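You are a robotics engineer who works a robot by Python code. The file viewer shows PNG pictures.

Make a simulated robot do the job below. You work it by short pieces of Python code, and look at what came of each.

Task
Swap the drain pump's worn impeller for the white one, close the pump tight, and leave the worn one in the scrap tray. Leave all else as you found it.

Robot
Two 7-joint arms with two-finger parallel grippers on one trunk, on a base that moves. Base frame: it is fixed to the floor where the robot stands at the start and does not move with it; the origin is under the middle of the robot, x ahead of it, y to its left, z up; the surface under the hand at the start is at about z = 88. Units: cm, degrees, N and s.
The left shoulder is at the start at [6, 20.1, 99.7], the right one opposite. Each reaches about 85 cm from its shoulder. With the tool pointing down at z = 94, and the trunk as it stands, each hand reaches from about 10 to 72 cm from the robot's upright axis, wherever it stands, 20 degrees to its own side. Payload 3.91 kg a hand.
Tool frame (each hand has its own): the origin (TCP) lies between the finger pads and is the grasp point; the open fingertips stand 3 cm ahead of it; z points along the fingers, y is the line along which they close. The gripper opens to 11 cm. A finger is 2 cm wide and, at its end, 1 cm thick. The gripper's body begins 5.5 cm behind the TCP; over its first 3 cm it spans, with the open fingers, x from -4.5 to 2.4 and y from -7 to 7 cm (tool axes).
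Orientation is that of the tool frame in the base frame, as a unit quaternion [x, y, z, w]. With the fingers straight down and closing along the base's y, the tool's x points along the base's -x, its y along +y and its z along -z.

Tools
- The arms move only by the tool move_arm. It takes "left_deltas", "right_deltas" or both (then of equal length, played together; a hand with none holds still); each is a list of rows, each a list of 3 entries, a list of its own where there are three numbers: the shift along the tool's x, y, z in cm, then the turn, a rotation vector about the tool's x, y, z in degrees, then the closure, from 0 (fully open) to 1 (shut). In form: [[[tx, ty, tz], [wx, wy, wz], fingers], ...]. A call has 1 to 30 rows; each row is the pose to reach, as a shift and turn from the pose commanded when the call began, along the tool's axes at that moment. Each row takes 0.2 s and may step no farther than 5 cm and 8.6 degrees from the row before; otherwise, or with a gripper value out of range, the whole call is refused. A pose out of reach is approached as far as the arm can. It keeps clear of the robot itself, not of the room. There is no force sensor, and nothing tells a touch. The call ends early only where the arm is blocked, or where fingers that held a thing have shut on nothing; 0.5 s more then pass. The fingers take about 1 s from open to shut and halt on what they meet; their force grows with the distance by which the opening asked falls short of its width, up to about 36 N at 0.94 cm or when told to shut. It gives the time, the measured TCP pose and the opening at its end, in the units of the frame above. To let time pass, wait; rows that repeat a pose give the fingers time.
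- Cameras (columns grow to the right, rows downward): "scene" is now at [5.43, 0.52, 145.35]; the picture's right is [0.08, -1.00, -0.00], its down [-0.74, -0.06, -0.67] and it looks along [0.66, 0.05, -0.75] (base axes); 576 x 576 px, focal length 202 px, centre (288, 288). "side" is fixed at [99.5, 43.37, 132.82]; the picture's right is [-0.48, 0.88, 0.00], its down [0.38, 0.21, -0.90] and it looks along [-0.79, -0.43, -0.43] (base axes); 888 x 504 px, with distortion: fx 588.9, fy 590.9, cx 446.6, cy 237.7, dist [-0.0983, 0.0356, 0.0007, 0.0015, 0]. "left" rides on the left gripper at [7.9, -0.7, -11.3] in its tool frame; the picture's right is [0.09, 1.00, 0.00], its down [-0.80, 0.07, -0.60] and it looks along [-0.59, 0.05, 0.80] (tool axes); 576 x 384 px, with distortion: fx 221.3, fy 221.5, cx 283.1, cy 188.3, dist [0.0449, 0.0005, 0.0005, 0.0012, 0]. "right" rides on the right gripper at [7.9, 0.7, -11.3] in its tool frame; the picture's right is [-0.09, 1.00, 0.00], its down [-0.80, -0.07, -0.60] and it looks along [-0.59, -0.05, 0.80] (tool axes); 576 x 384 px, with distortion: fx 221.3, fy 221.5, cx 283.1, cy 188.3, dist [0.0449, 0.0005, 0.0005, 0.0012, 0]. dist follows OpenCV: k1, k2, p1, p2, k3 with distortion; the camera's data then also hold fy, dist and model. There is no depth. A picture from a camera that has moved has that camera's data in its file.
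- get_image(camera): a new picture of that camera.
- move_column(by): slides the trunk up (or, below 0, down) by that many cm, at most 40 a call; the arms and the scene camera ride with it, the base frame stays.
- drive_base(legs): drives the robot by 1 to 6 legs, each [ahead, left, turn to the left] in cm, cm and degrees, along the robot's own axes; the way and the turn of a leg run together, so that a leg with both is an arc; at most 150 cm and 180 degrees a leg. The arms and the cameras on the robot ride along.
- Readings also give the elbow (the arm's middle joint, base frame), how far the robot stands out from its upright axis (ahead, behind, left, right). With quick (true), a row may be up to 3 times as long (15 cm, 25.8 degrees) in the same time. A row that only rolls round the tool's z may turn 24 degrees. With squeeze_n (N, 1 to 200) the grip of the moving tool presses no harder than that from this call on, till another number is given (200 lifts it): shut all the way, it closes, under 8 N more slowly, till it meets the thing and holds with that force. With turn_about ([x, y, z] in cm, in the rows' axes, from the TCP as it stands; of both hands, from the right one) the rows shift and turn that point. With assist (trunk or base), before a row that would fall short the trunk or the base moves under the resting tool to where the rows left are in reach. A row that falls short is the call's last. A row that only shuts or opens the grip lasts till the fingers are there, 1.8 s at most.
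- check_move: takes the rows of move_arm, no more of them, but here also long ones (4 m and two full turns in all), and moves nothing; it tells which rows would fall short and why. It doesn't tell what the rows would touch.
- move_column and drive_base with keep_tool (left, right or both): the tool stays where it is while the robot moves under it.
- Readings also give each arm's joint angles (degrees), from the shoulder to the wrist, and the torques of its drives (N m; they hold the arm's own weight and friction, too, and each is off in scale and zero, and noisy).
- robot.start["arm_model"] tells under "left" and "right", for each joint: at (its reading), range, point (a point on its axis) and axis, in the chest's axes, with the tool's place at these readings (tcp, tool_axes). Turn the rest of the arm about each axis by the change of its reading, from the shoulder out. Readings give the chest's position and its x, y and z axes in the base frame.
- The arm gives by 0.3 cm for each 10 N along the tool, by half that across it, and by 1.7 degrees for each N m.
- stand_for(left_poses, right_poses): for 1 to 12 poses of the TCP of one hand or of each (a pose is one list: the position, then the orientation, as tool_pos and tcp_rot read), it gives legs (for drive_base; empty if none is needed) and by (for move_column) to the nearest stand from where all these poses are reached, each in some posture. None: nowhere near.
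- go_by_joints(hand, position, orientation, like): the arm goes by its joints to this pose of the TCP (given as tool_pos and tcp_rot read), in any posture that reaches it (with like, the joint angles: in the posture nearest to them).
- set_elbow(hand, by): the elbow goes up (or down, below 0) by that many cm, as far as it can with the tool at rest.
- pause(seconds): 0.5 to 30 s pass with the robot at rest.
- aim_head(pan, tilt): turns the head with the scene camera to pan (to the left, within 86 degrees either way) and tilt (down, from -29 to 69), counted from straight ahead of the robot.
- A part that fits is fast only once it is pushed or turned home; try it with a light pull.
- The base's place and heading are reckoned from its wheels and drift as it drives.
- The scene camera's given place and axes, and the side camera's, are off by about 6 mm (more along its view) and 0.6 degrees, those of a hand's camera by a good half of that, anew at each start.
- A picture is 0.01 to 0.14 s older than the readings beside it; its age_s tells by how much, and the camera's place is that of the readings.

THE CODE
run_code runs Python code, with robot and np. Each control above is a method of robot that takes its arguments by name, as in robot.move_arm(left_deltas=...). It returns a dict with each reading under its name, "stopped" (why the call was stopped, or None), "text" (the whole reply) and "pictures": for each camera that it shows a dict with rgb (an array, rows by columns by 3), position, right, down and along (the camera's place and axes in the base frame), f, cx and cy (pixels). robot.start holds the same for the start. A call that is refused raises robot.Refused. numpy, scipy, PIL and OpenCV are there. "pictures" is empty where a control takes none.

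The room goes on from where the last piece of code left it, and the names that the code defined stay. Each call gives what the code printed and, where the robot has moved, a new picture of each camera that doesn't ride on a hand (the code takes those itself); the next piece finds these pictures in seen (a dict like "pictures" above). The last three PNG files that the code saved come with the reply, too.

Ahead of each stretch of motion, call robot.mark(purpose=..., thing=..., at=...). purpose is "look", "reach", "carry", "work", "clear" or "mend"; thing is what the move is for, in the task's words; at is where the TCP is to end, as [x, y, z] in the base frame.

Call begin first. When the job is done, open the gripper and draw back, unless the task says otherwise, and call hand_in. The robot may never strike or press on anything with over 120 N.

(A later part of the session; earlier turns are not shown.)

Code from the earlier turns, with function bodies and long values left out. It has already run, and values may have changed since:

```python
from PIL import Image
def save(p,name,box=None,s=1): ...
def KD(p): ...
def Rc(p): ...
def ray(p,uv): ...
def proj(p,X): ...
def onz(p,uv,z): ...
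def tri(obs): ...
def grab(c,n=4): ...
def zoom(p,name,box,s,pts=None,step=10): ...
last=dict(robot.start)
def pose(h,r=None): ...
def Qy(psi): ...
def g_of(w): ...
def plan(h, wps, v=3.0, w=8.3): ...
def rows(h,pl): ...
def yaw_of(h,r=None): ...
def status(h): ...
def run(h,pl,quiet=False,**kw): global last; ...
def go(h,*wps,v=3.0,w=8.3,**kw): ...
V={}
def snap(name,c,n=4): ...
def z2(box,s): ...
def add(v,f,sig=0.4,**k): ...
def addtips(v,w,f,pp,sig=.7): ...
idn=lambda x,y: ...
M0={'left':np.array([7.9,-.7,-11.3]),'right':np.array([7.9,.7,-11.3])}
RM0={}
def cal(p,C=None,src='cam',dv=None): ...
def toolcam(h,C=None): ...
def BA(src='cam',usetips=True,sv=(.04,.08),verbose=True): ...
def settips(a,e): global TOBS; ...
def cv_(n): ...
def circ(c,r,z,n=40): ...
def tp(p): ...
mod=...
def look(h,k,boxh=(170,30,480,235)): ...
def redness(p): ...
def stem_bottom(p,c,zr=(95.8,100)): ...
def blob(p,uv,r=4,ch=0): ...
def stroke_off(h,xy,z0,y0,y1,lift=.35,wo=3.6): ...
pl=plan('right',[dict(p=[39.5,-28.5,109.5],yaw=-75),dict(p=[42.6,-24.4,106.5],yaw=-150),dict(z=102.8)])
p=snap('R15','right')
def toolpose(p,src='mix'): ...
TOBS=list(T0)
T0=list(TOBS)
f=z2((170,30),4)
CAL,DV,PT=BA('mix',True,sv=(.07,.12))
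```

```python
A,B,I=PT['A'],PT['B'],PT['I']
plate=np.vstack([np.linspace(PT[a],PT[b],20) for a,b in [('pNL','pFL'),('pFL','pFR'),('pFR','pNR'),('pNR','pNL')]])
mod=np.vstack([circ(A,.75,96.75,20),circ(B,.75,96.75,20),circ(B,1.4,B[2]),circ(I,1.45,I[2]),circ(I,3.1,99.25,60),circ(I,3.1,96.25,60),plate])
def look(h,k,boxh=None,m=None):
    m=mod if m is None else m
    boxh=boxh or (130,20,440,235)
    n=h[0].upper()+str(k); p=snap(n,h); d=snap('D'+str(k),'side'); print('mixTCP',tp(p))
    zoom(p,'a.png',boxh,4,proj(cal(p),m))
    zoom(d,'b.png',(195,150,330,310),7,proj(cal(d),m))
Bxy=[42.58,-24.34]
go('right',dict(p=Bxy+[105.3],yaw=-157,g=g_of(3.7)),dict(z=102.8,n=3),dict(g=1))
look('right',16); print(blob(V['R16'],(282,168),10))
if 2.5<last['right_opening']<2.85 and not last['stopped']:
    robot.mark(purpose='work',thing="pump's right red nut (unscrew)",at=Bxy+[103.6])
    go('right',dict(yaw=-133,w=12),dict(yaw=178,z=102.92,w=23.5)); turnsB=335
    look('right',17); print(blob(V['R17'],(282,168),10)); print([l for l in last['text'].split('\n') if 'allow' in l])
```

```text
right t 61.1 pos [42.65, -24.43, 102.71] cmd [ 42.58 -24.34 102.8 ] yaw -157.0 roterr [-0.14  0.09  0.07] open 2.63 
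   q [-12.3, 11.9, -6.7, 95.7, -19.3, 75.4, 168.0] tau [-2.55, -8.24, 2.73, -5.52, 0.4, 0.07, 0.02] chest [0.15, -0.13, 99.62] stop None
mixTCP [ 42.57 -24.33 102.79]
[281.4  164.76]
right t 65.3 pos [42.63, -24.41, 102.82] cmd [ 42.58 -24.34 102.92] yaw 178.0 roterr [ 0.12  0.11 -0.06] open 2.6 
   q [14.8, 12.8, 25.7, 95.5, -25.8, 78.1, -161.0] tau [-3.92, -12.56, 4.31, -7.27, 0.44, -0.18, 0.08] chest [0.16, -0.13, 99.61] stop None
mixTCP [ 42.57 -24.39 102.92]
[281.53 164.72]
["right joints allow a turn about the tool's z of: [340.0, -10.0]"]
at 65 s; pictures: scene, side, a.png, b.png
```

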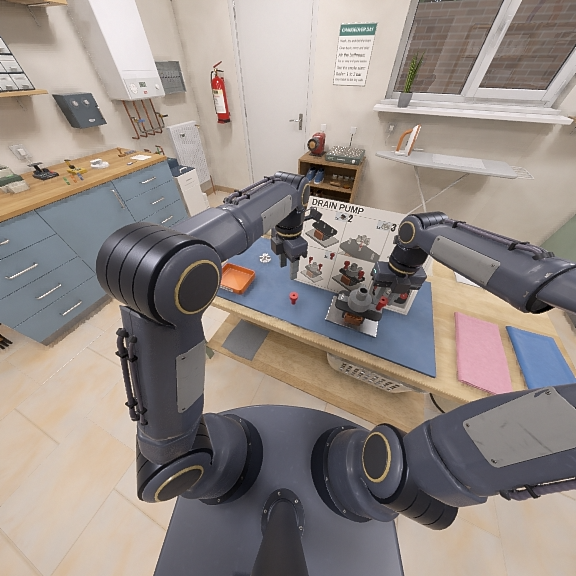

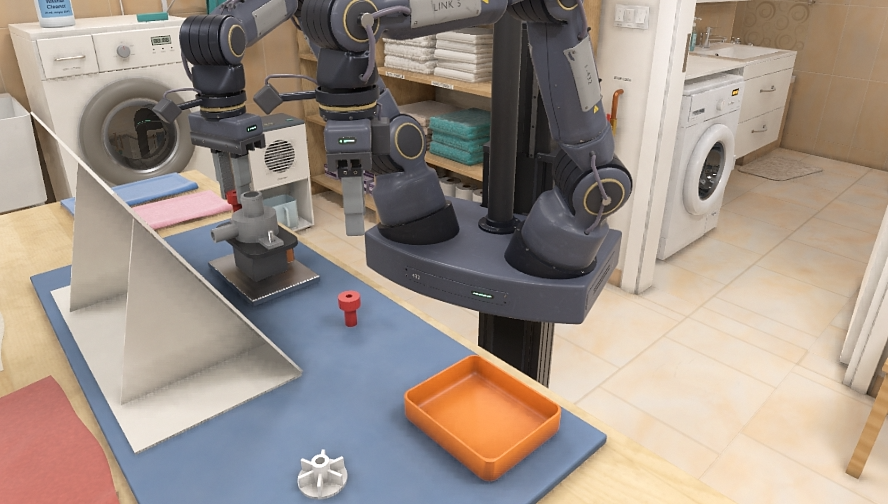

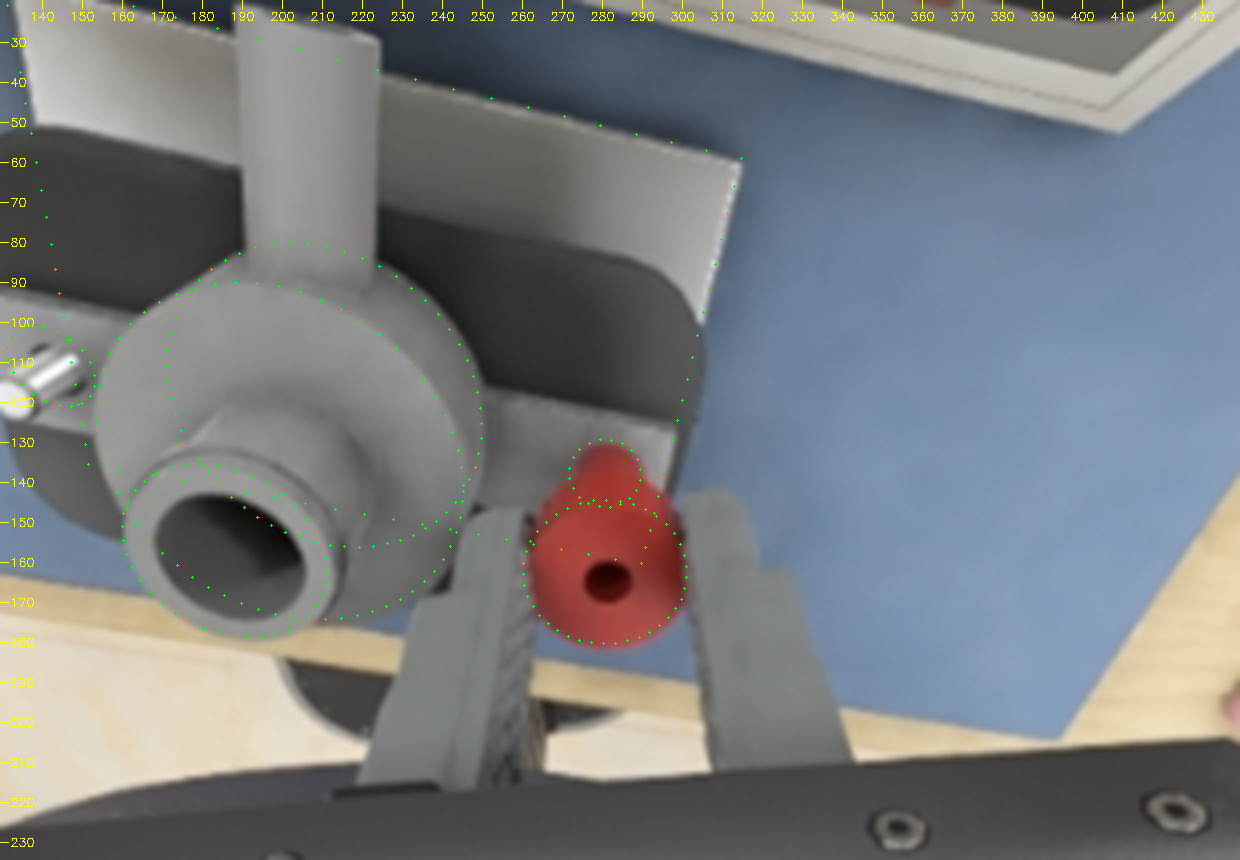

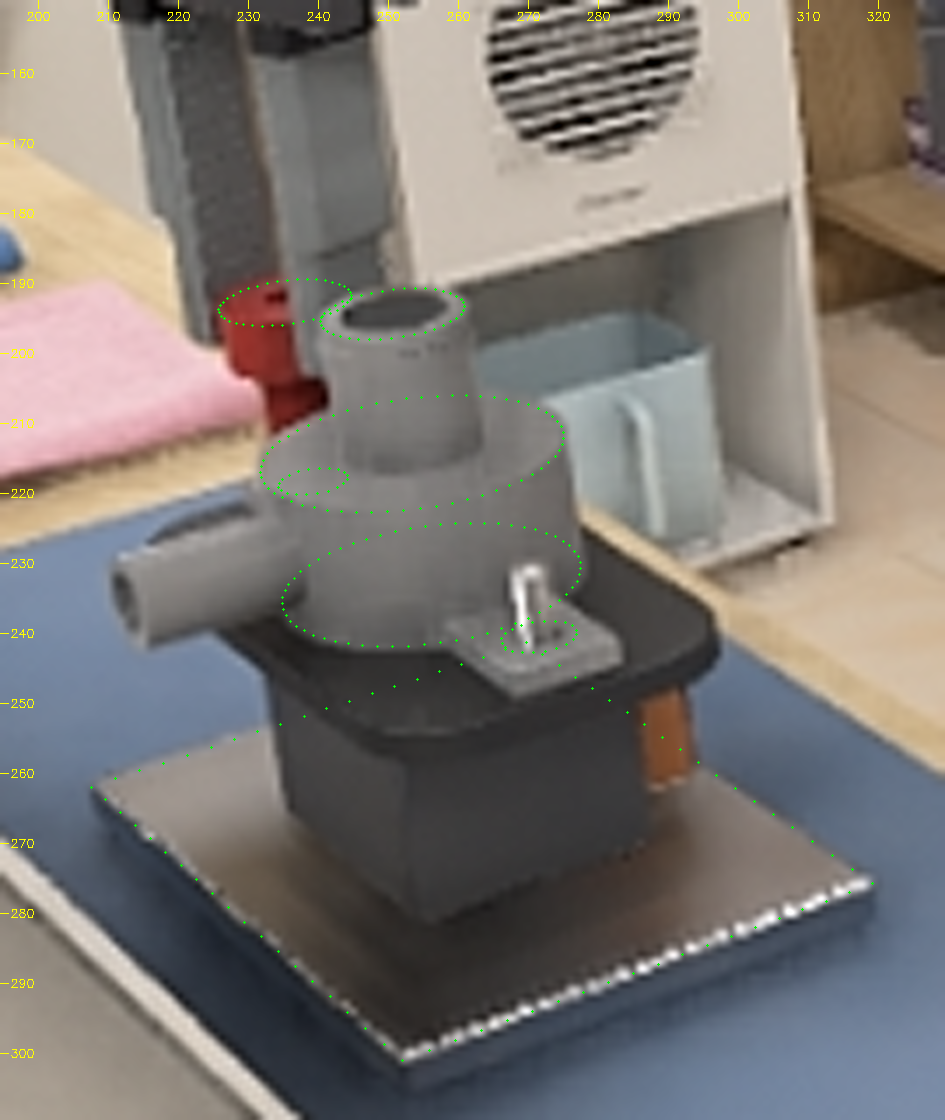

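```python
for i in range(4):
    z0=102.8+turnsB/360*.1
    stroke_off('right',Bxy,z0,-156,184,lift=.1 if i<3 else .4,wo=3.8); turnsB+=340
    look('right',18+i); print('==',turnsB,blob(V['R%d'%(18+i)],(282,165),10))
    if last['stopped']: break
```

```text
right t 70.2 pos [42.63, -24.4, 103.09] cmd [ 42.58 -24.34 102.89] yaw -156.0 roterr [ 0.02 -0.11 -0.35] open 2.64 
   q [-16.1, 11.7, -11.0, 95.5, -18.3, 75.4, 166.5] tau [-2.68, -7.55, 2.55, -5.58, 0.28, 0.06, 0.06] chest [0.15, -0.13, 99.62] stop None
right t 73.6 pos [42.59, -24.43, 103.11] cmd [ 42.58 -24.34 102.99] yaw 184.0 roterr [-0.  -0.  -0.1] open 2.64 
   q [15.0, 12.6, 26.0, 95.4, -25.8, 78.2, -167.0] tau [-2.68, -9.31, 3.99, -5.69, 0.53, -0.09, -0.03] chest [0.14, -0.14, 99.65] stop None
mixTCP [ 42.56 -24.43 103.16]
== 675 [281.47 163.95]
right t 78.5 pos [42.57, -24.42, 103.12] cmd [ 42.58 -24.34 102.99] yaw -156.0 roterr [-0.25  0.06 -0.35] open 2.69 
   q [-16.3, 11.8, -11.1, 95.3, -18.5, 75.8, 166.7] tau [-3.03, -7.84, 2.83, -5.51, 0.56, 0.07, 0.02] chest [0.15, -0.14, 99.64] stop None
right t 82.4 pos [42.57, -24.55, 103.41] cmd [ 42.58 -24.34 103.09] yaw 184.0 roterr [-0.12  0.11  0.13] open 2.69 
   q [14.2, 12.6, 25.3, 95.0, -25.7, 78.8, -167.2] tau [-3.19, -8.19, 3.42, -4.58, 0.51, -0.33, 0.05] chest [0.13, -0.13, 99.57] stop None
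mixTCP [ 42.46 -24.39 103.37]
== 1015 [281.46 163.65]
right t 87.2 pos [42.56, -24.45, 103.16] cmd [ 42.58 -24.34 103.08] yaw -156.0 roterr [ 0.06  0.25 -0.23] open 2.59 
   q [-16.6, 11.8, -11.6, 95.1, -18.1, 76.0, 166.3] tau [-2.89, -7.79, 2.55, -5.55, 0.4, 0.03, 0.01] chest [0.19, -0.11, 99.72] stop None
right t 90.7 pos [42.59, -24.36, 103.39] cmd [ 42.58 -24.34 103.18] yaw 184.0 roterr [0.11 0.   0.24] open 2.59 
   q [14.3, 12.5, 25.1, 95.0, -25.4, 78.6, -167.7] tau [-1.79, -8.78, 2.9, -5.09, 0.21, -0.21, -0.05] chest [0.16, -0.1, 99.74] stop None
mixTCP [ 42.58 -24.34 103.4 ]
== 1355 [281.43 164.18]
right t 95.3 pos [42.57, -24.36, 103.37] cmd [ 42.58 -24.34 103.18] yaw -156.0 roterr [ 0.02 -0.11 -0.23] open 2.65 
   q [-13.8, 11.6, -8.2, 95.2, -19.0, 76.0, 167.0] tau [-2.19, -6.61, 2.48, -5.62, 0.55, -0.02, -0.05] chest [0.18, -0.05, 99.74] stop None
right t 98.8 pos [42.68, -24.24, 103.7] cmd [ 42.58 -24.34 103.58] yaw 184.0 roterr [-0.12  0.11  0.36] open 2.65 
   q [13.3, 12.5, 24.4, 94.7, -25.4, 79.2, -167.5] tau [-2.61, -9.59, 2.91, -5.75, 0.02, -0.01, 0.02] chest [0.19, -0.04, 99.73] stop None
mixTCP [ 42.6  -24.29 103.68]
== 1695 [281.46 164.19]
at 99 s; pictures: scene, side, a.png, b.png
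```

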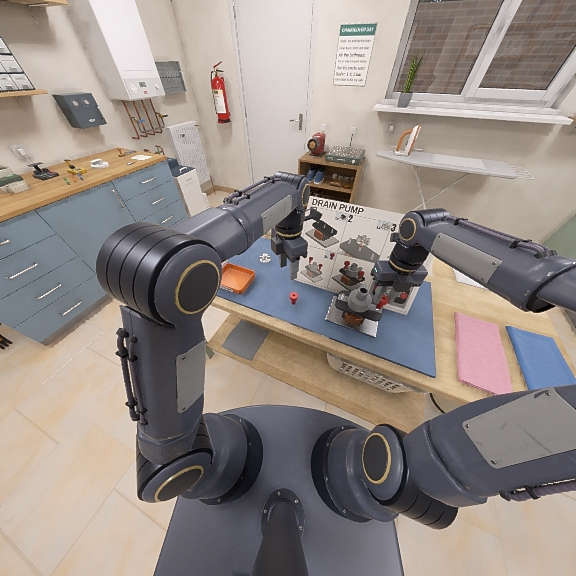

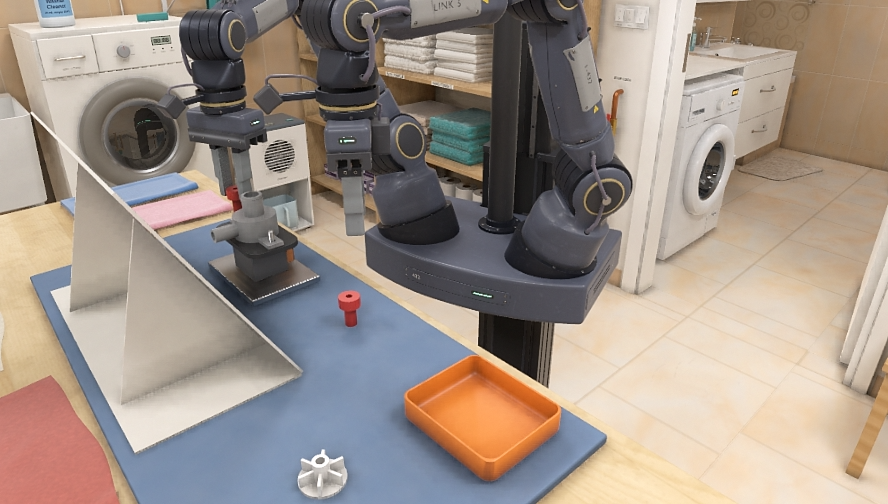

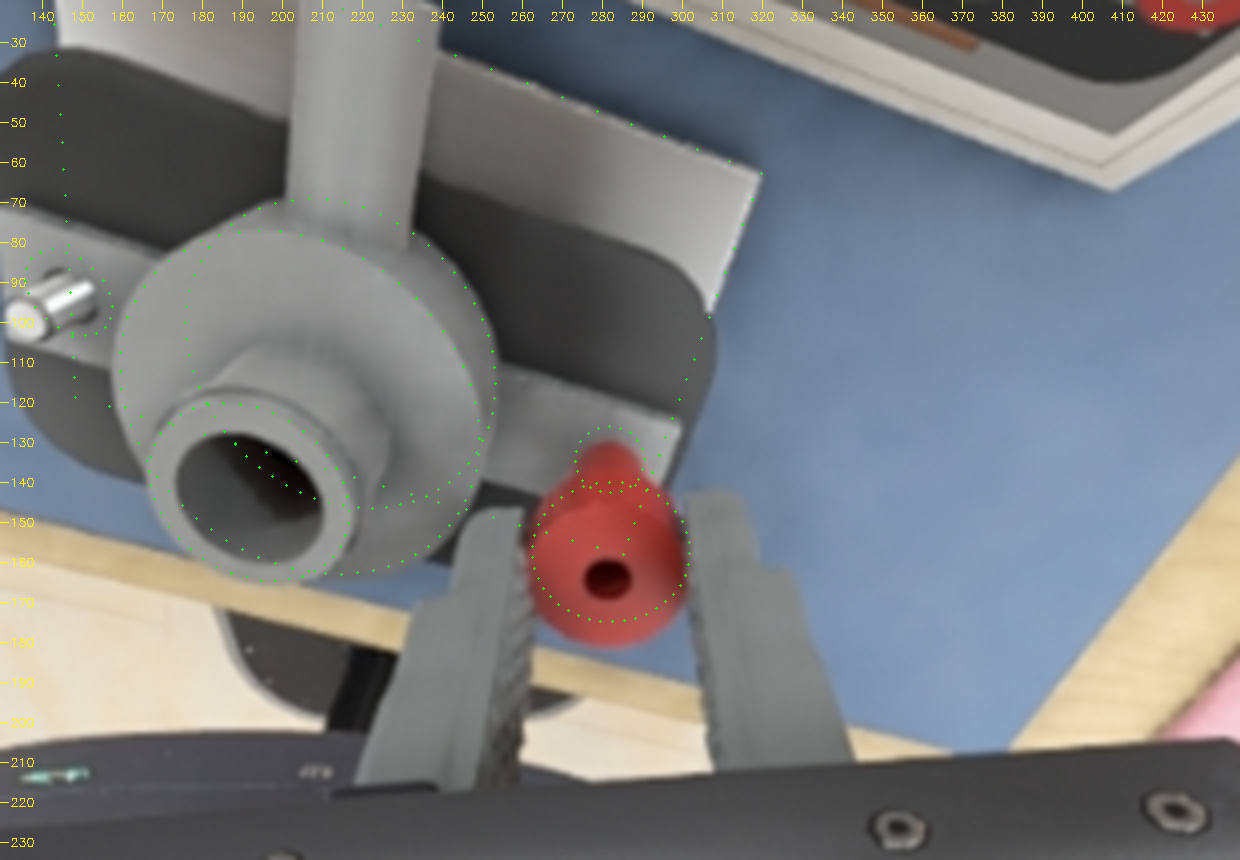

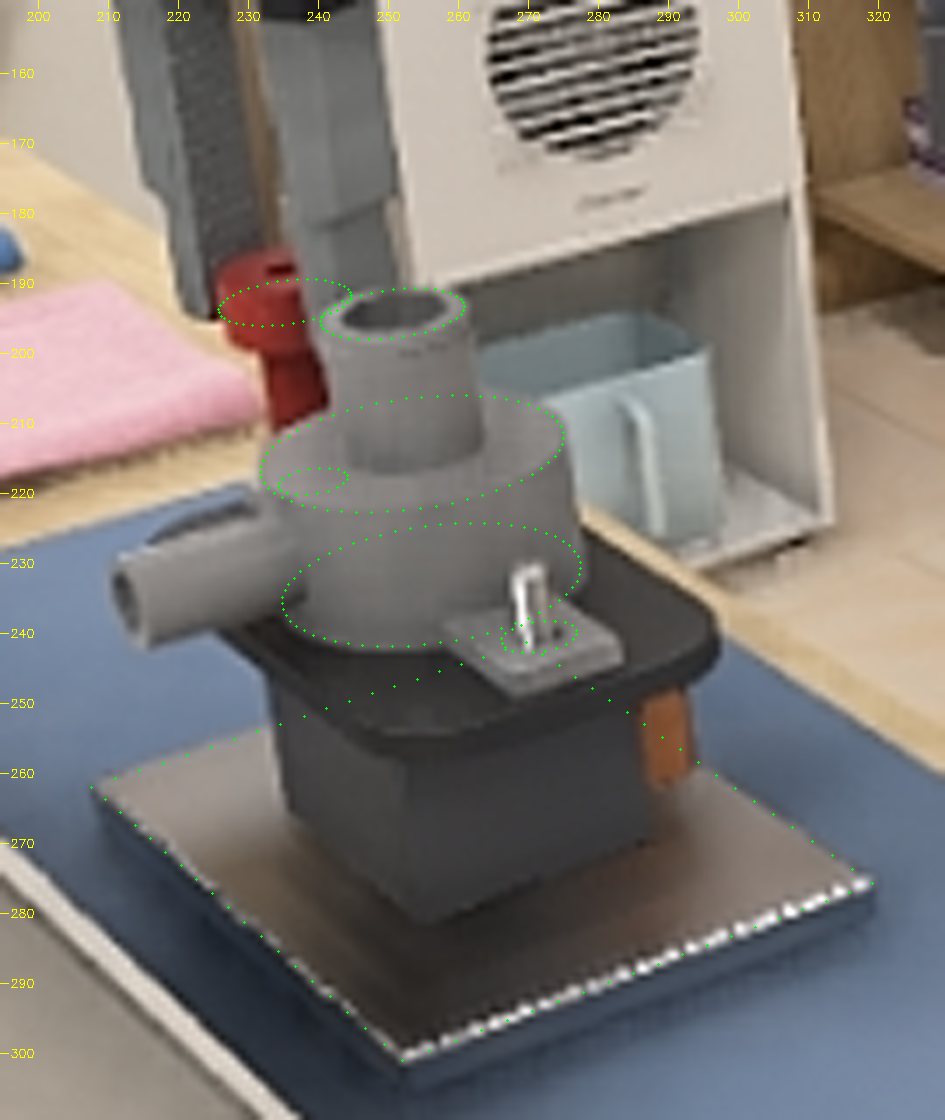

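```python
parkB=[36.0,-35.0]
robot.mark(purpose='carry',thing="pump's right red nut",at=parkB+[95.2])
go('right',dict(z=104.6,n=2),dict(z=106.5,n=2))
look('right',22); print(blob(V['R22'],(282,165),10))
pl=plan('right',[dict(p=[39,-30.5,105.5],yaw=165),dict(p=[36.3,-34.6,101],yaw=152),dict(p=parkB+[97.5],yaw=150),dict(z=95.6,n=3)])
print(robot.check_move(right_deltas=rows('right',pl))['text'])
if last['right_opening']>2.4 and not last['stopped']:
    run('right',pl)
    go('right',dict(z=95.15,n=2))
```

```text
right t 100.1 pos [42.54, -24.2, 106.6] cmd [ 42.58 -24.34 106.5 ] yaw 184.0 roterr [-0.12  0.23  0.24] open 2.65 
   q [12.1, 11.6, 25.1, 90.5, -24.6, 84.4, -167.9] tau [-1.77, -9.65, 2.53, -5.94, -0.11, -0.16, 0.02] chest [0.19, -0.03, 99.73] stop None
mixTCP [ 42.55 -24.1  106.64]
[281.46 164.18]
every row is in reach
right t 102.5 pos [36.01, -35.06, 95.73] cmd [ 36.  -35.   95.6] yaw 150.0 roterr [-0.   -0.    0.09] open 2.65 
   q [26.0, 4.3, 11.2, 110.5, -23.1, 61.8, -154.4] tau [-1.08, -9.34, 1.87, -5.39, -0.12, -0.18, 0.01] chest [0.17, -0.05, 99.73] stop None
right t 103.3 pos [35.92, -34.96, 95.25] cmd [ 36.   -35.    95.15] yaw 150.0 roterr [-0.03 -0.11  0.09] open 2.65 
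   q [26.2, 4.8, 11.1, 110.9, -23.3, 60.9, -154.4] tau [-0.87, -9.36, 1.57, -5.03, -0.15, -0.13, 0.0] chest [0.16, -0.04, 99.73] stop None
at 103 s; pictures: scene, side, a.png, b.png
```

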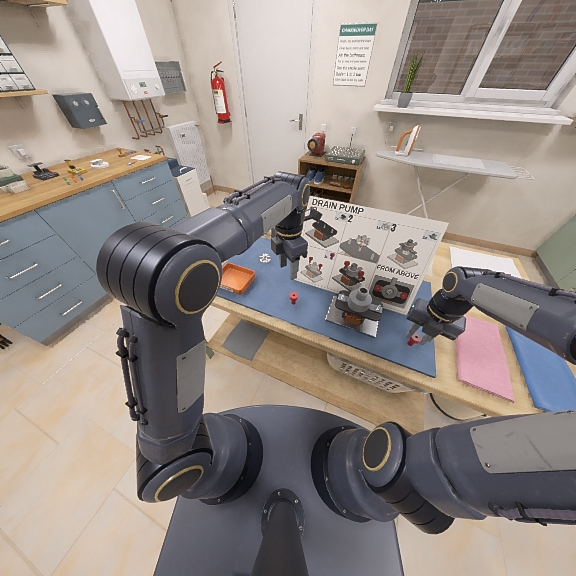

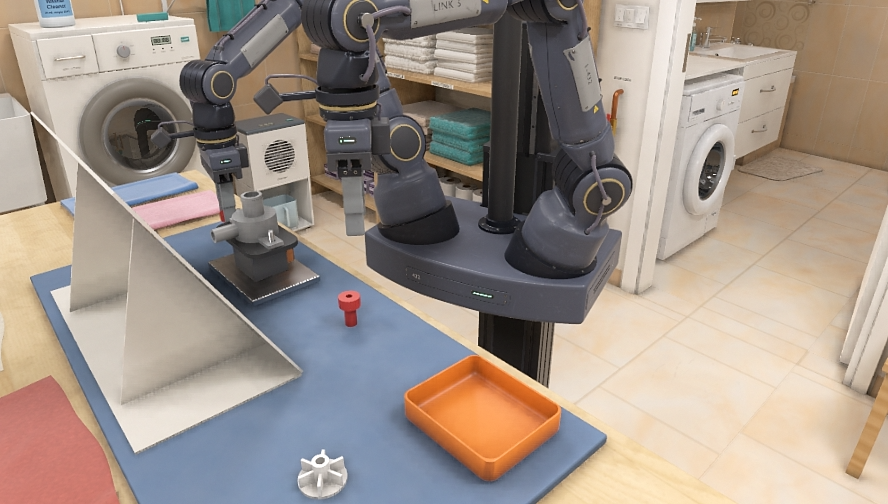

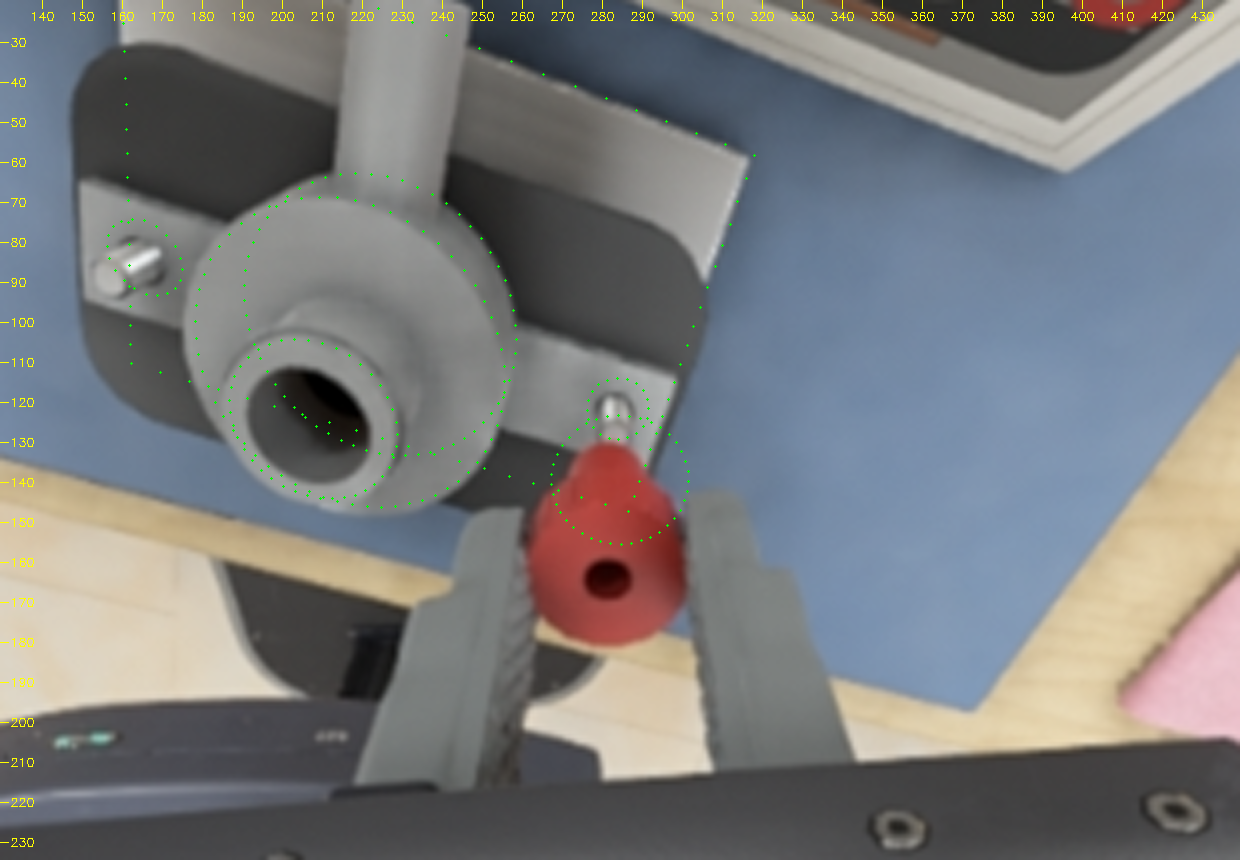

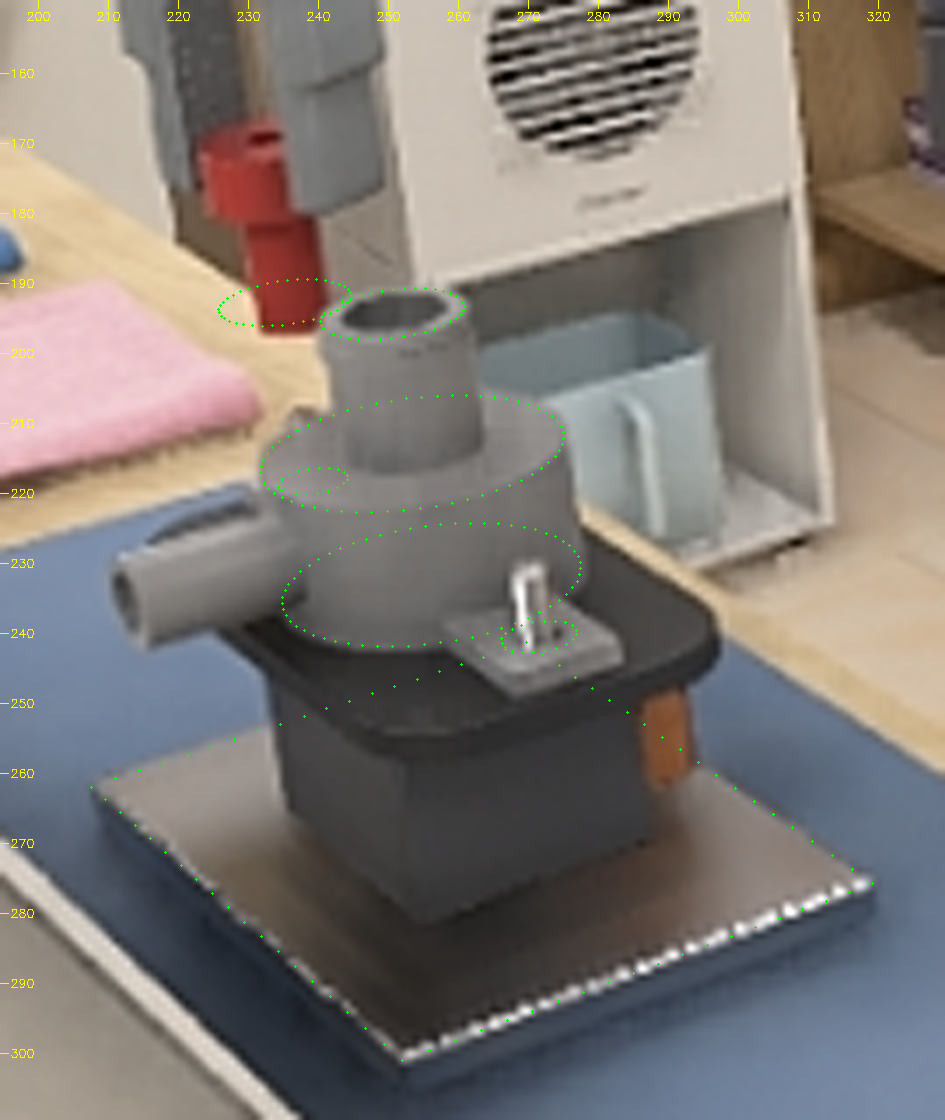

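```python
for z in [95.0,94.85,94.7]:
    go('right',dict(z=z)); tau=last['right_joint torques']
    if tau[1]+tau[3]>-13.2: break
zparkB=z+.08
p=snap('R23','right'); print(blob(p,(282,165),10))
robot.mark(purpose='clear',thing="pump's right red nut",at=parkB+[99])
go('right',dict(z=zparkB),dict(g=g_of(5)),dict(z=98.5,n=2))
p=snap('R24','right'); zoom(p,'c.png',(0,0,576,384),2,step=50)
Ixy=[44.48,-18.95]
robot.mark(purpose='reach',thing="pump's cover",at=Ixy+[102.7])
go('right',dict(p=[37,-33,104],yaw=152),dict(p=[40.5,-26.5,107.5],yaw=157),dict(p=Ixy+[107],yaw=161))
look('right',25)
```

```text
right t 103.5 pos [35.92, -34.96, 95.25] cmd [ 36. -35.  95.] yaw 150.0 roterr [-0.03 -0.11  0.09] open 2.65 
   q [26.2, 4.8, 11.1, 110.9, -23.3, 60.9, -154.4] tau [-1.06, -7.8, 1.6, -4.64, -0.18, -0.19, 0.04] chest [0.16, -0.04, 99.74] stop None
[281.59 163.87]
right t 105.2 pos [36.01, -35.07, 98.61] cmd [ 36.  -35.   98.5] yaw 150.0 roterr [-0.03 -0.11  0.09] open 4.97 
   q [25.1, 2.1, 11.8, 107.5, -21.7, 67.1, -155.4] tau [-1.25, -8.74, 1.89, -5.93, 0.0, 0.0, -0.04] chest [0.16, -0.04, 99.73] stop None
right t 107.8 pos [44.41, -18.85, 106.97] cmd [ 44.48 -18.95 107.  ] yaw 161.0 roterr [-0.13 -0.09 -0.23] open 4.97 
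   q [6.9, 17.5, 29.5, 86.8, -27.4, 86.2, -135.1] tau [-2.18, -10.61, 2.59, -5.83, -0.11, -0.19, -0.02] chest [0.19, -0.02, 99.75] stop None
mixTCP [ 44.44 -18.84 107.05]
at 108 s; pictures: scene, side, c.png, a.png, b.png
```

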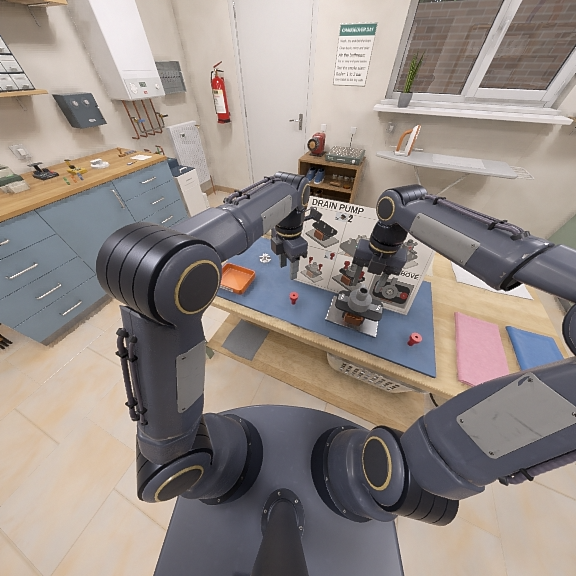

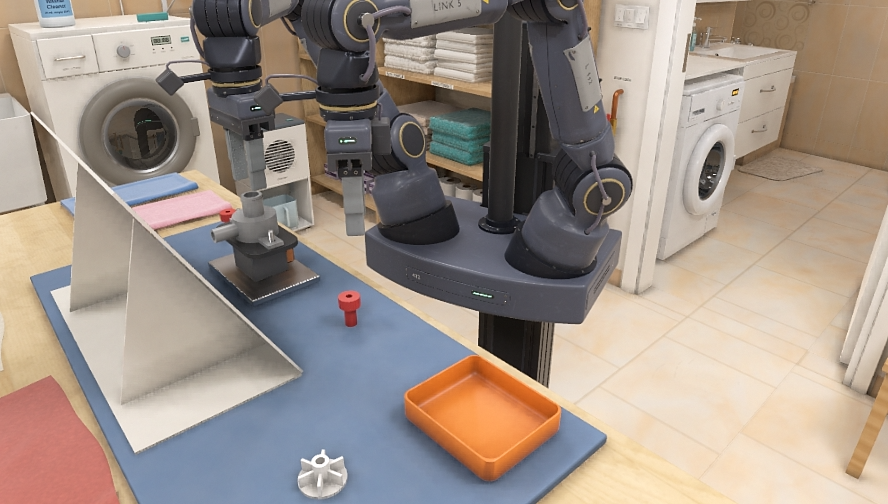

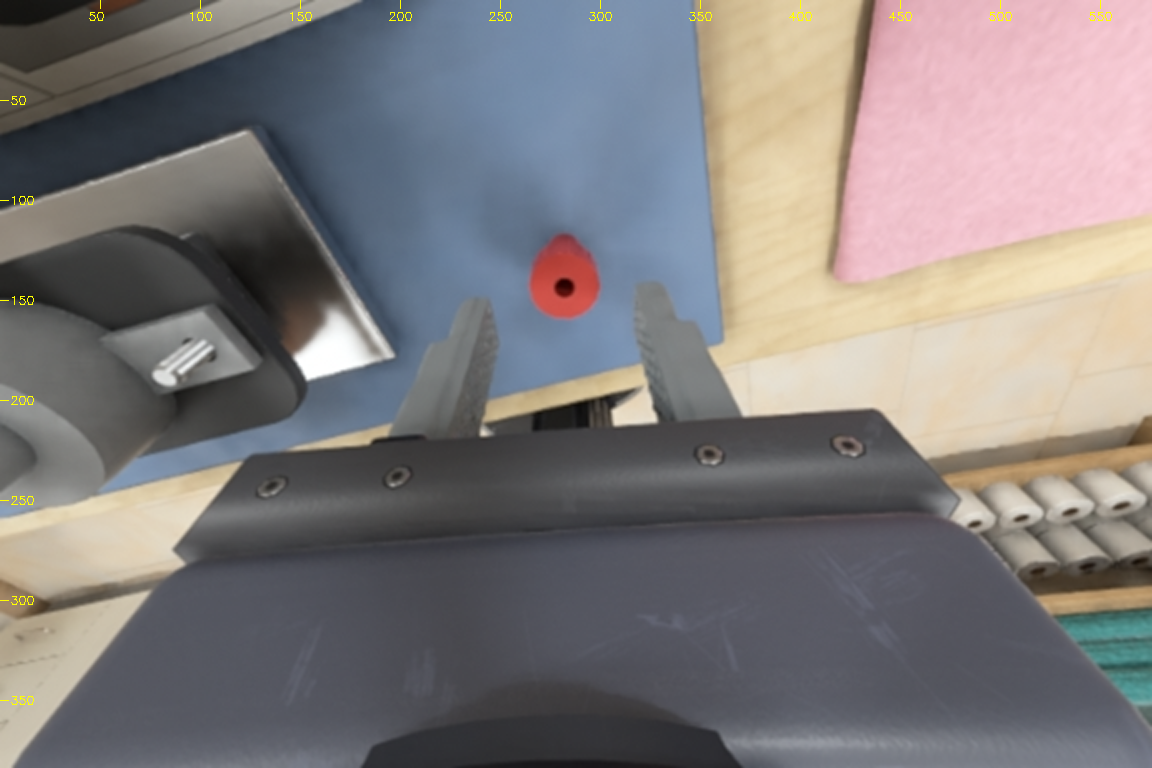

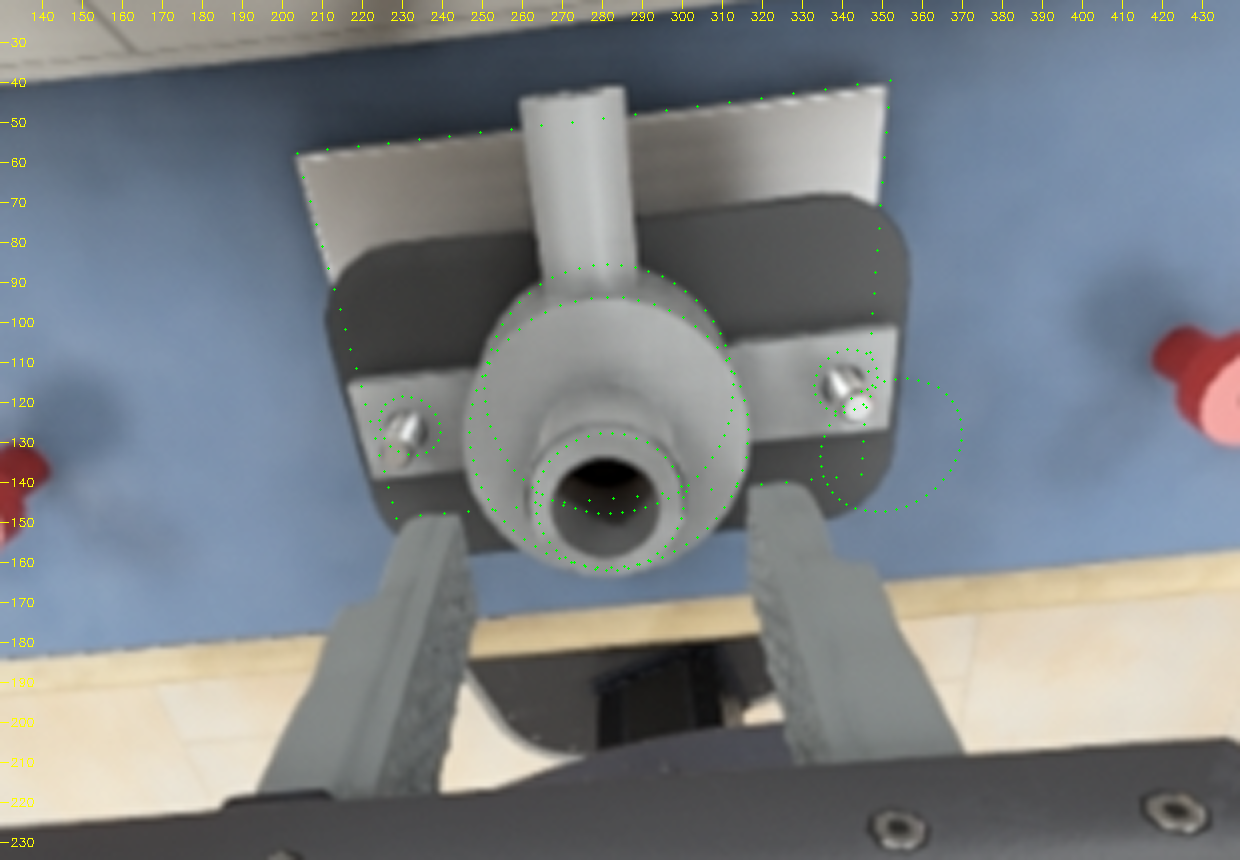

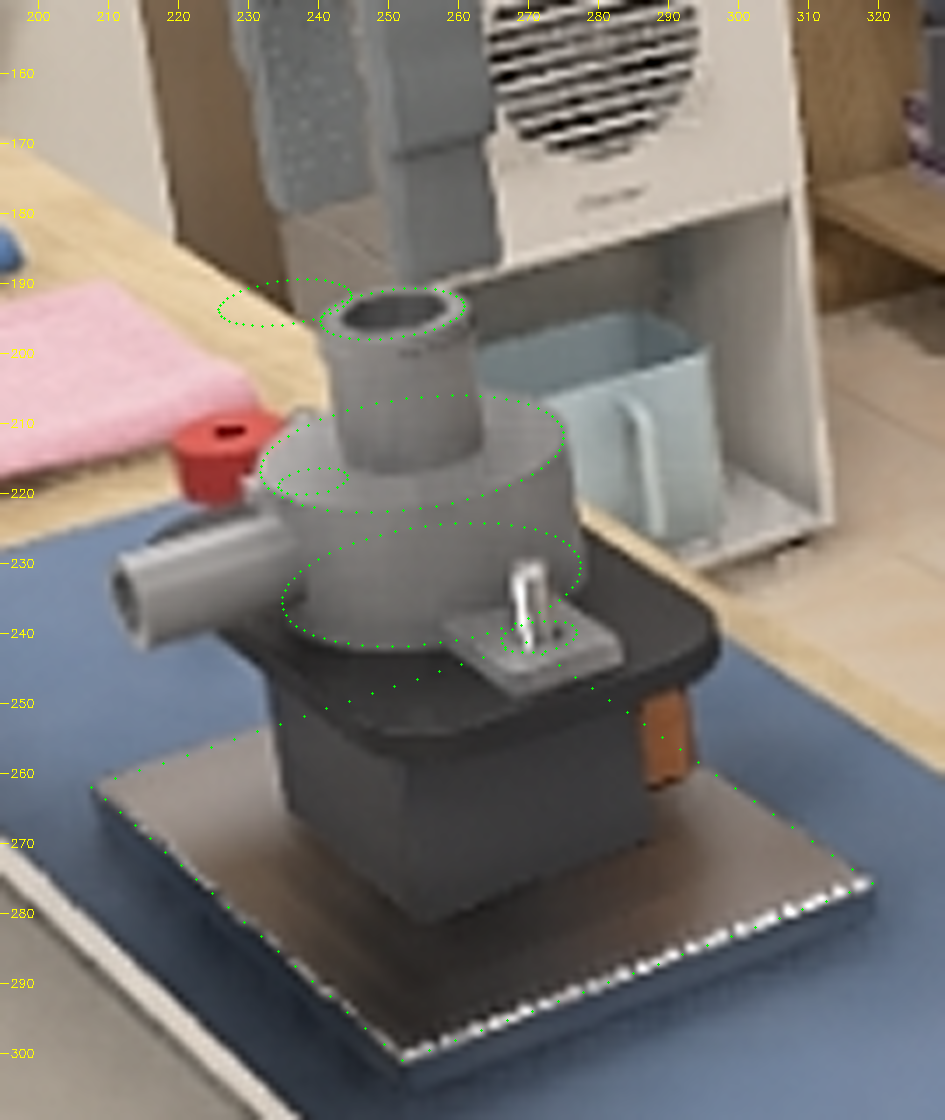

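```python
Ixy=[44.5,-18.93]
go('right',dict(p=Ixy+[102.65],n=3),dict(g=1))
look('right',26)
im1=zoom(V['R26'],None,(190,40,380,220),4)
hold=[38.5,-40.5,110]
if 2.5<last['right_opening']<3.3:
    robot.mark(purpose='carry',thing="pump's cover",at=hold)
    go('right',dict(z=103.4,n=2),dict(z=105.2,n=2))
    look('right',27)
    Image.fromarray(np.hstack([im1,zoom(V['R27'],None,(190,40,380,220),4)])).save('a.png')
```

```text
right t 109.5 pos [44.47, -19.0, 102.78] cmd [ 44.5  -18.93 102.65] yaw 161.0 roterr [-0.02 -0.11 -0.23] open 2.92 
   q [8.5, 18.9, 28.4, 92.5, -28.5, 79.1, -134.2] tau [-2.57, -10.5, 3.0, -6.04, -0.04, -0.07, 0.01] chest [0.2, -0.02, 99.74] stop None
mixTCP [ 44.48 -18.93 102.8 ]
right t 110.8 pos [44.46, -19.02, 105.15] cmd [ 44.5  -18.93 105.2 ] yaw 161.0 roterr [-0.11  0.02 -0.23] open 2.91 
   q [7.6, 18.0, 28.9, 89.1, -27.7, 83.4, -135.0] tau [-2.95, -11.23, 2.96, -6.13, -0.03, -0.04, -0.01] chest [0.2, -0.02, 99.74] stop None
mixTCP [ 44.38 -18.96 105.27]
at 111 s; pictures: scene, side, b.png, a.png
```

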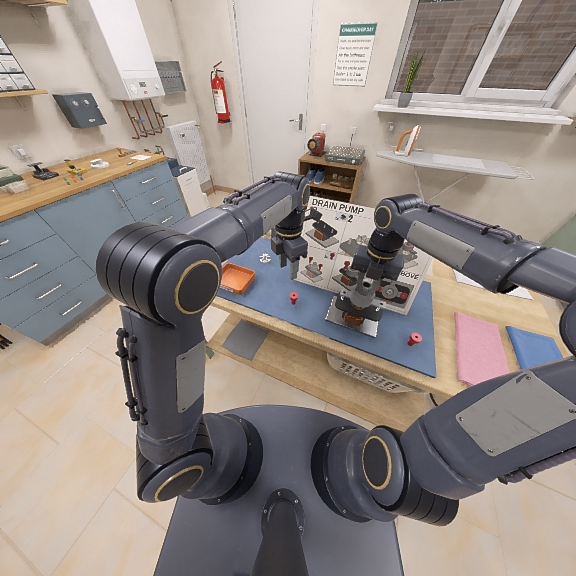

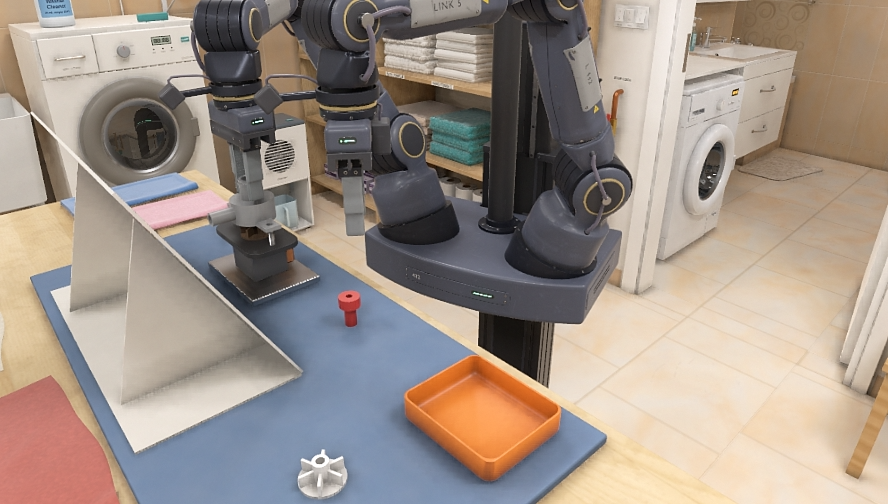

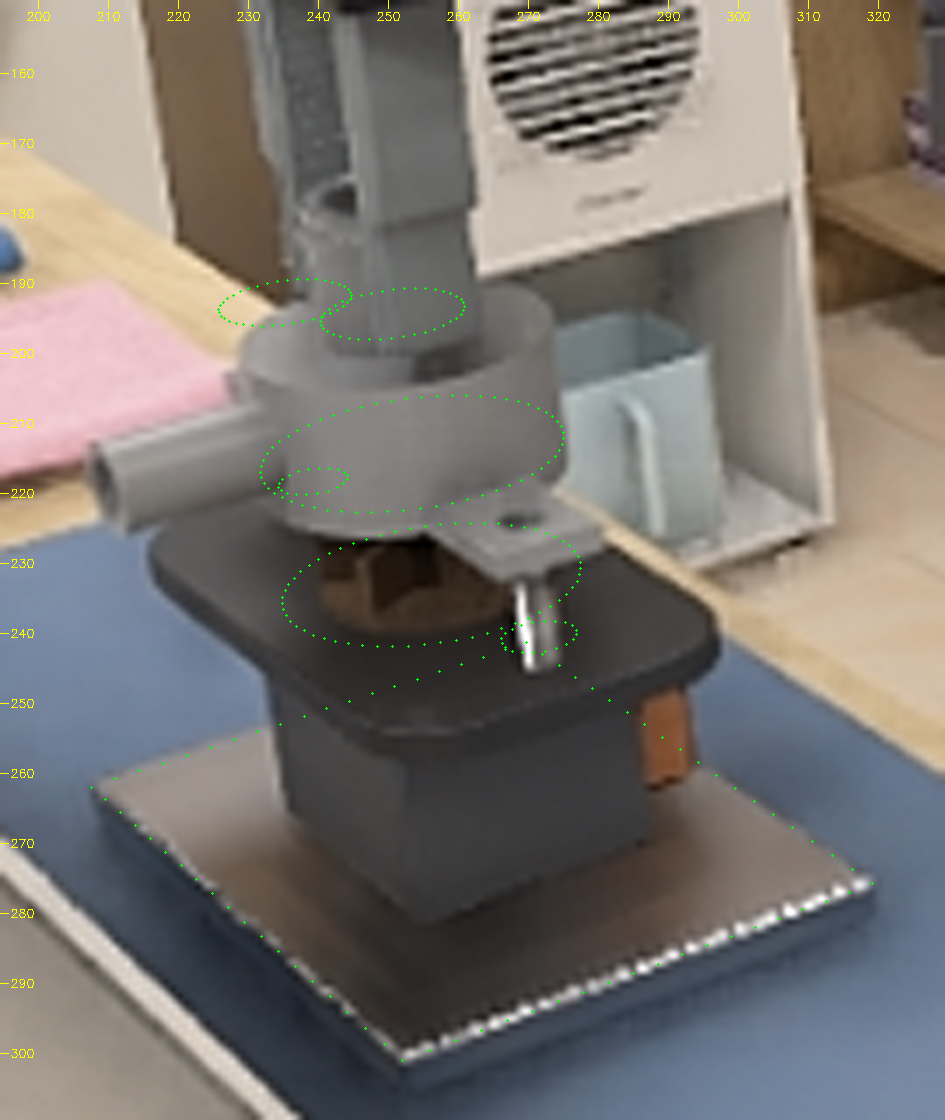

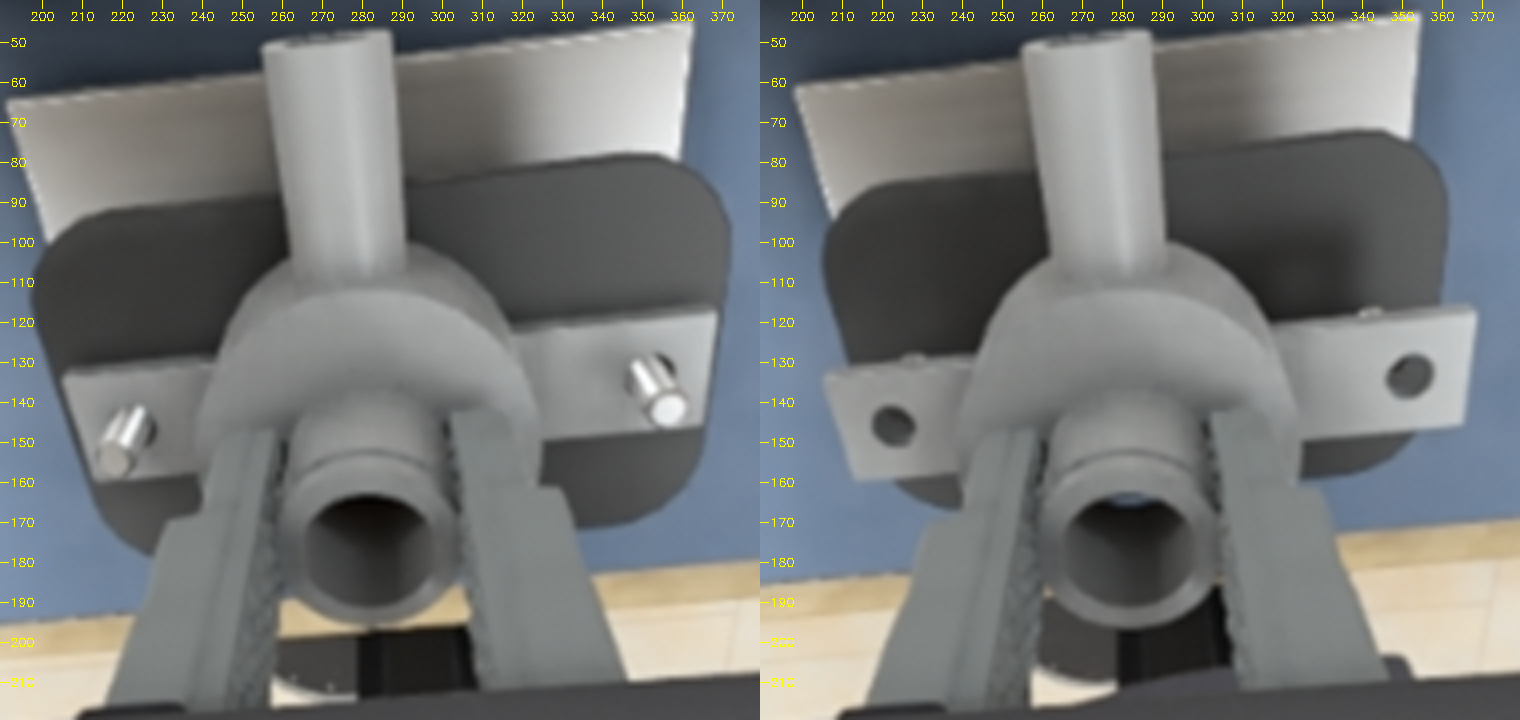

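```python
go('right',dict(z=107.5),dict(p=[43.5,-22.5,109.5],yaw=159),dict(p=hold,yaw=145))
d=snap('D28','side'); s=snap('S28','scene'); p=snap('R28','right')
zoom(d,'a.png',(215,195,305,260),12)
zoom(p,'b.png',(60,50,400,220),4)
W=PT['W']
wm=np.vstack([circ(W,.8,W[2],20),circ(W,2.4,89.5,40)])
zoom(d,'c.png',(285,440,360,504),12,proj(cal(d),wm))
```

```text
right t 114.0 pos [38.56, -40.61, 109.95] cmd [ 38.5 -40.5 110. ] yaw 145.0 roterr [-0.18  0.18  0.2 ] open 2.91 
   q [28.3, 4.1, 15.0, 82.0, -20.9, 89.4, -159.1] tau [-1.49, -10.63, 2.25, -6.39, -0.07, -0.16, 0.05] chest [0.17, -0.06, 99.75] stop None
at 114 s; pictures: scene, side, a.png, b.png, c.png
```

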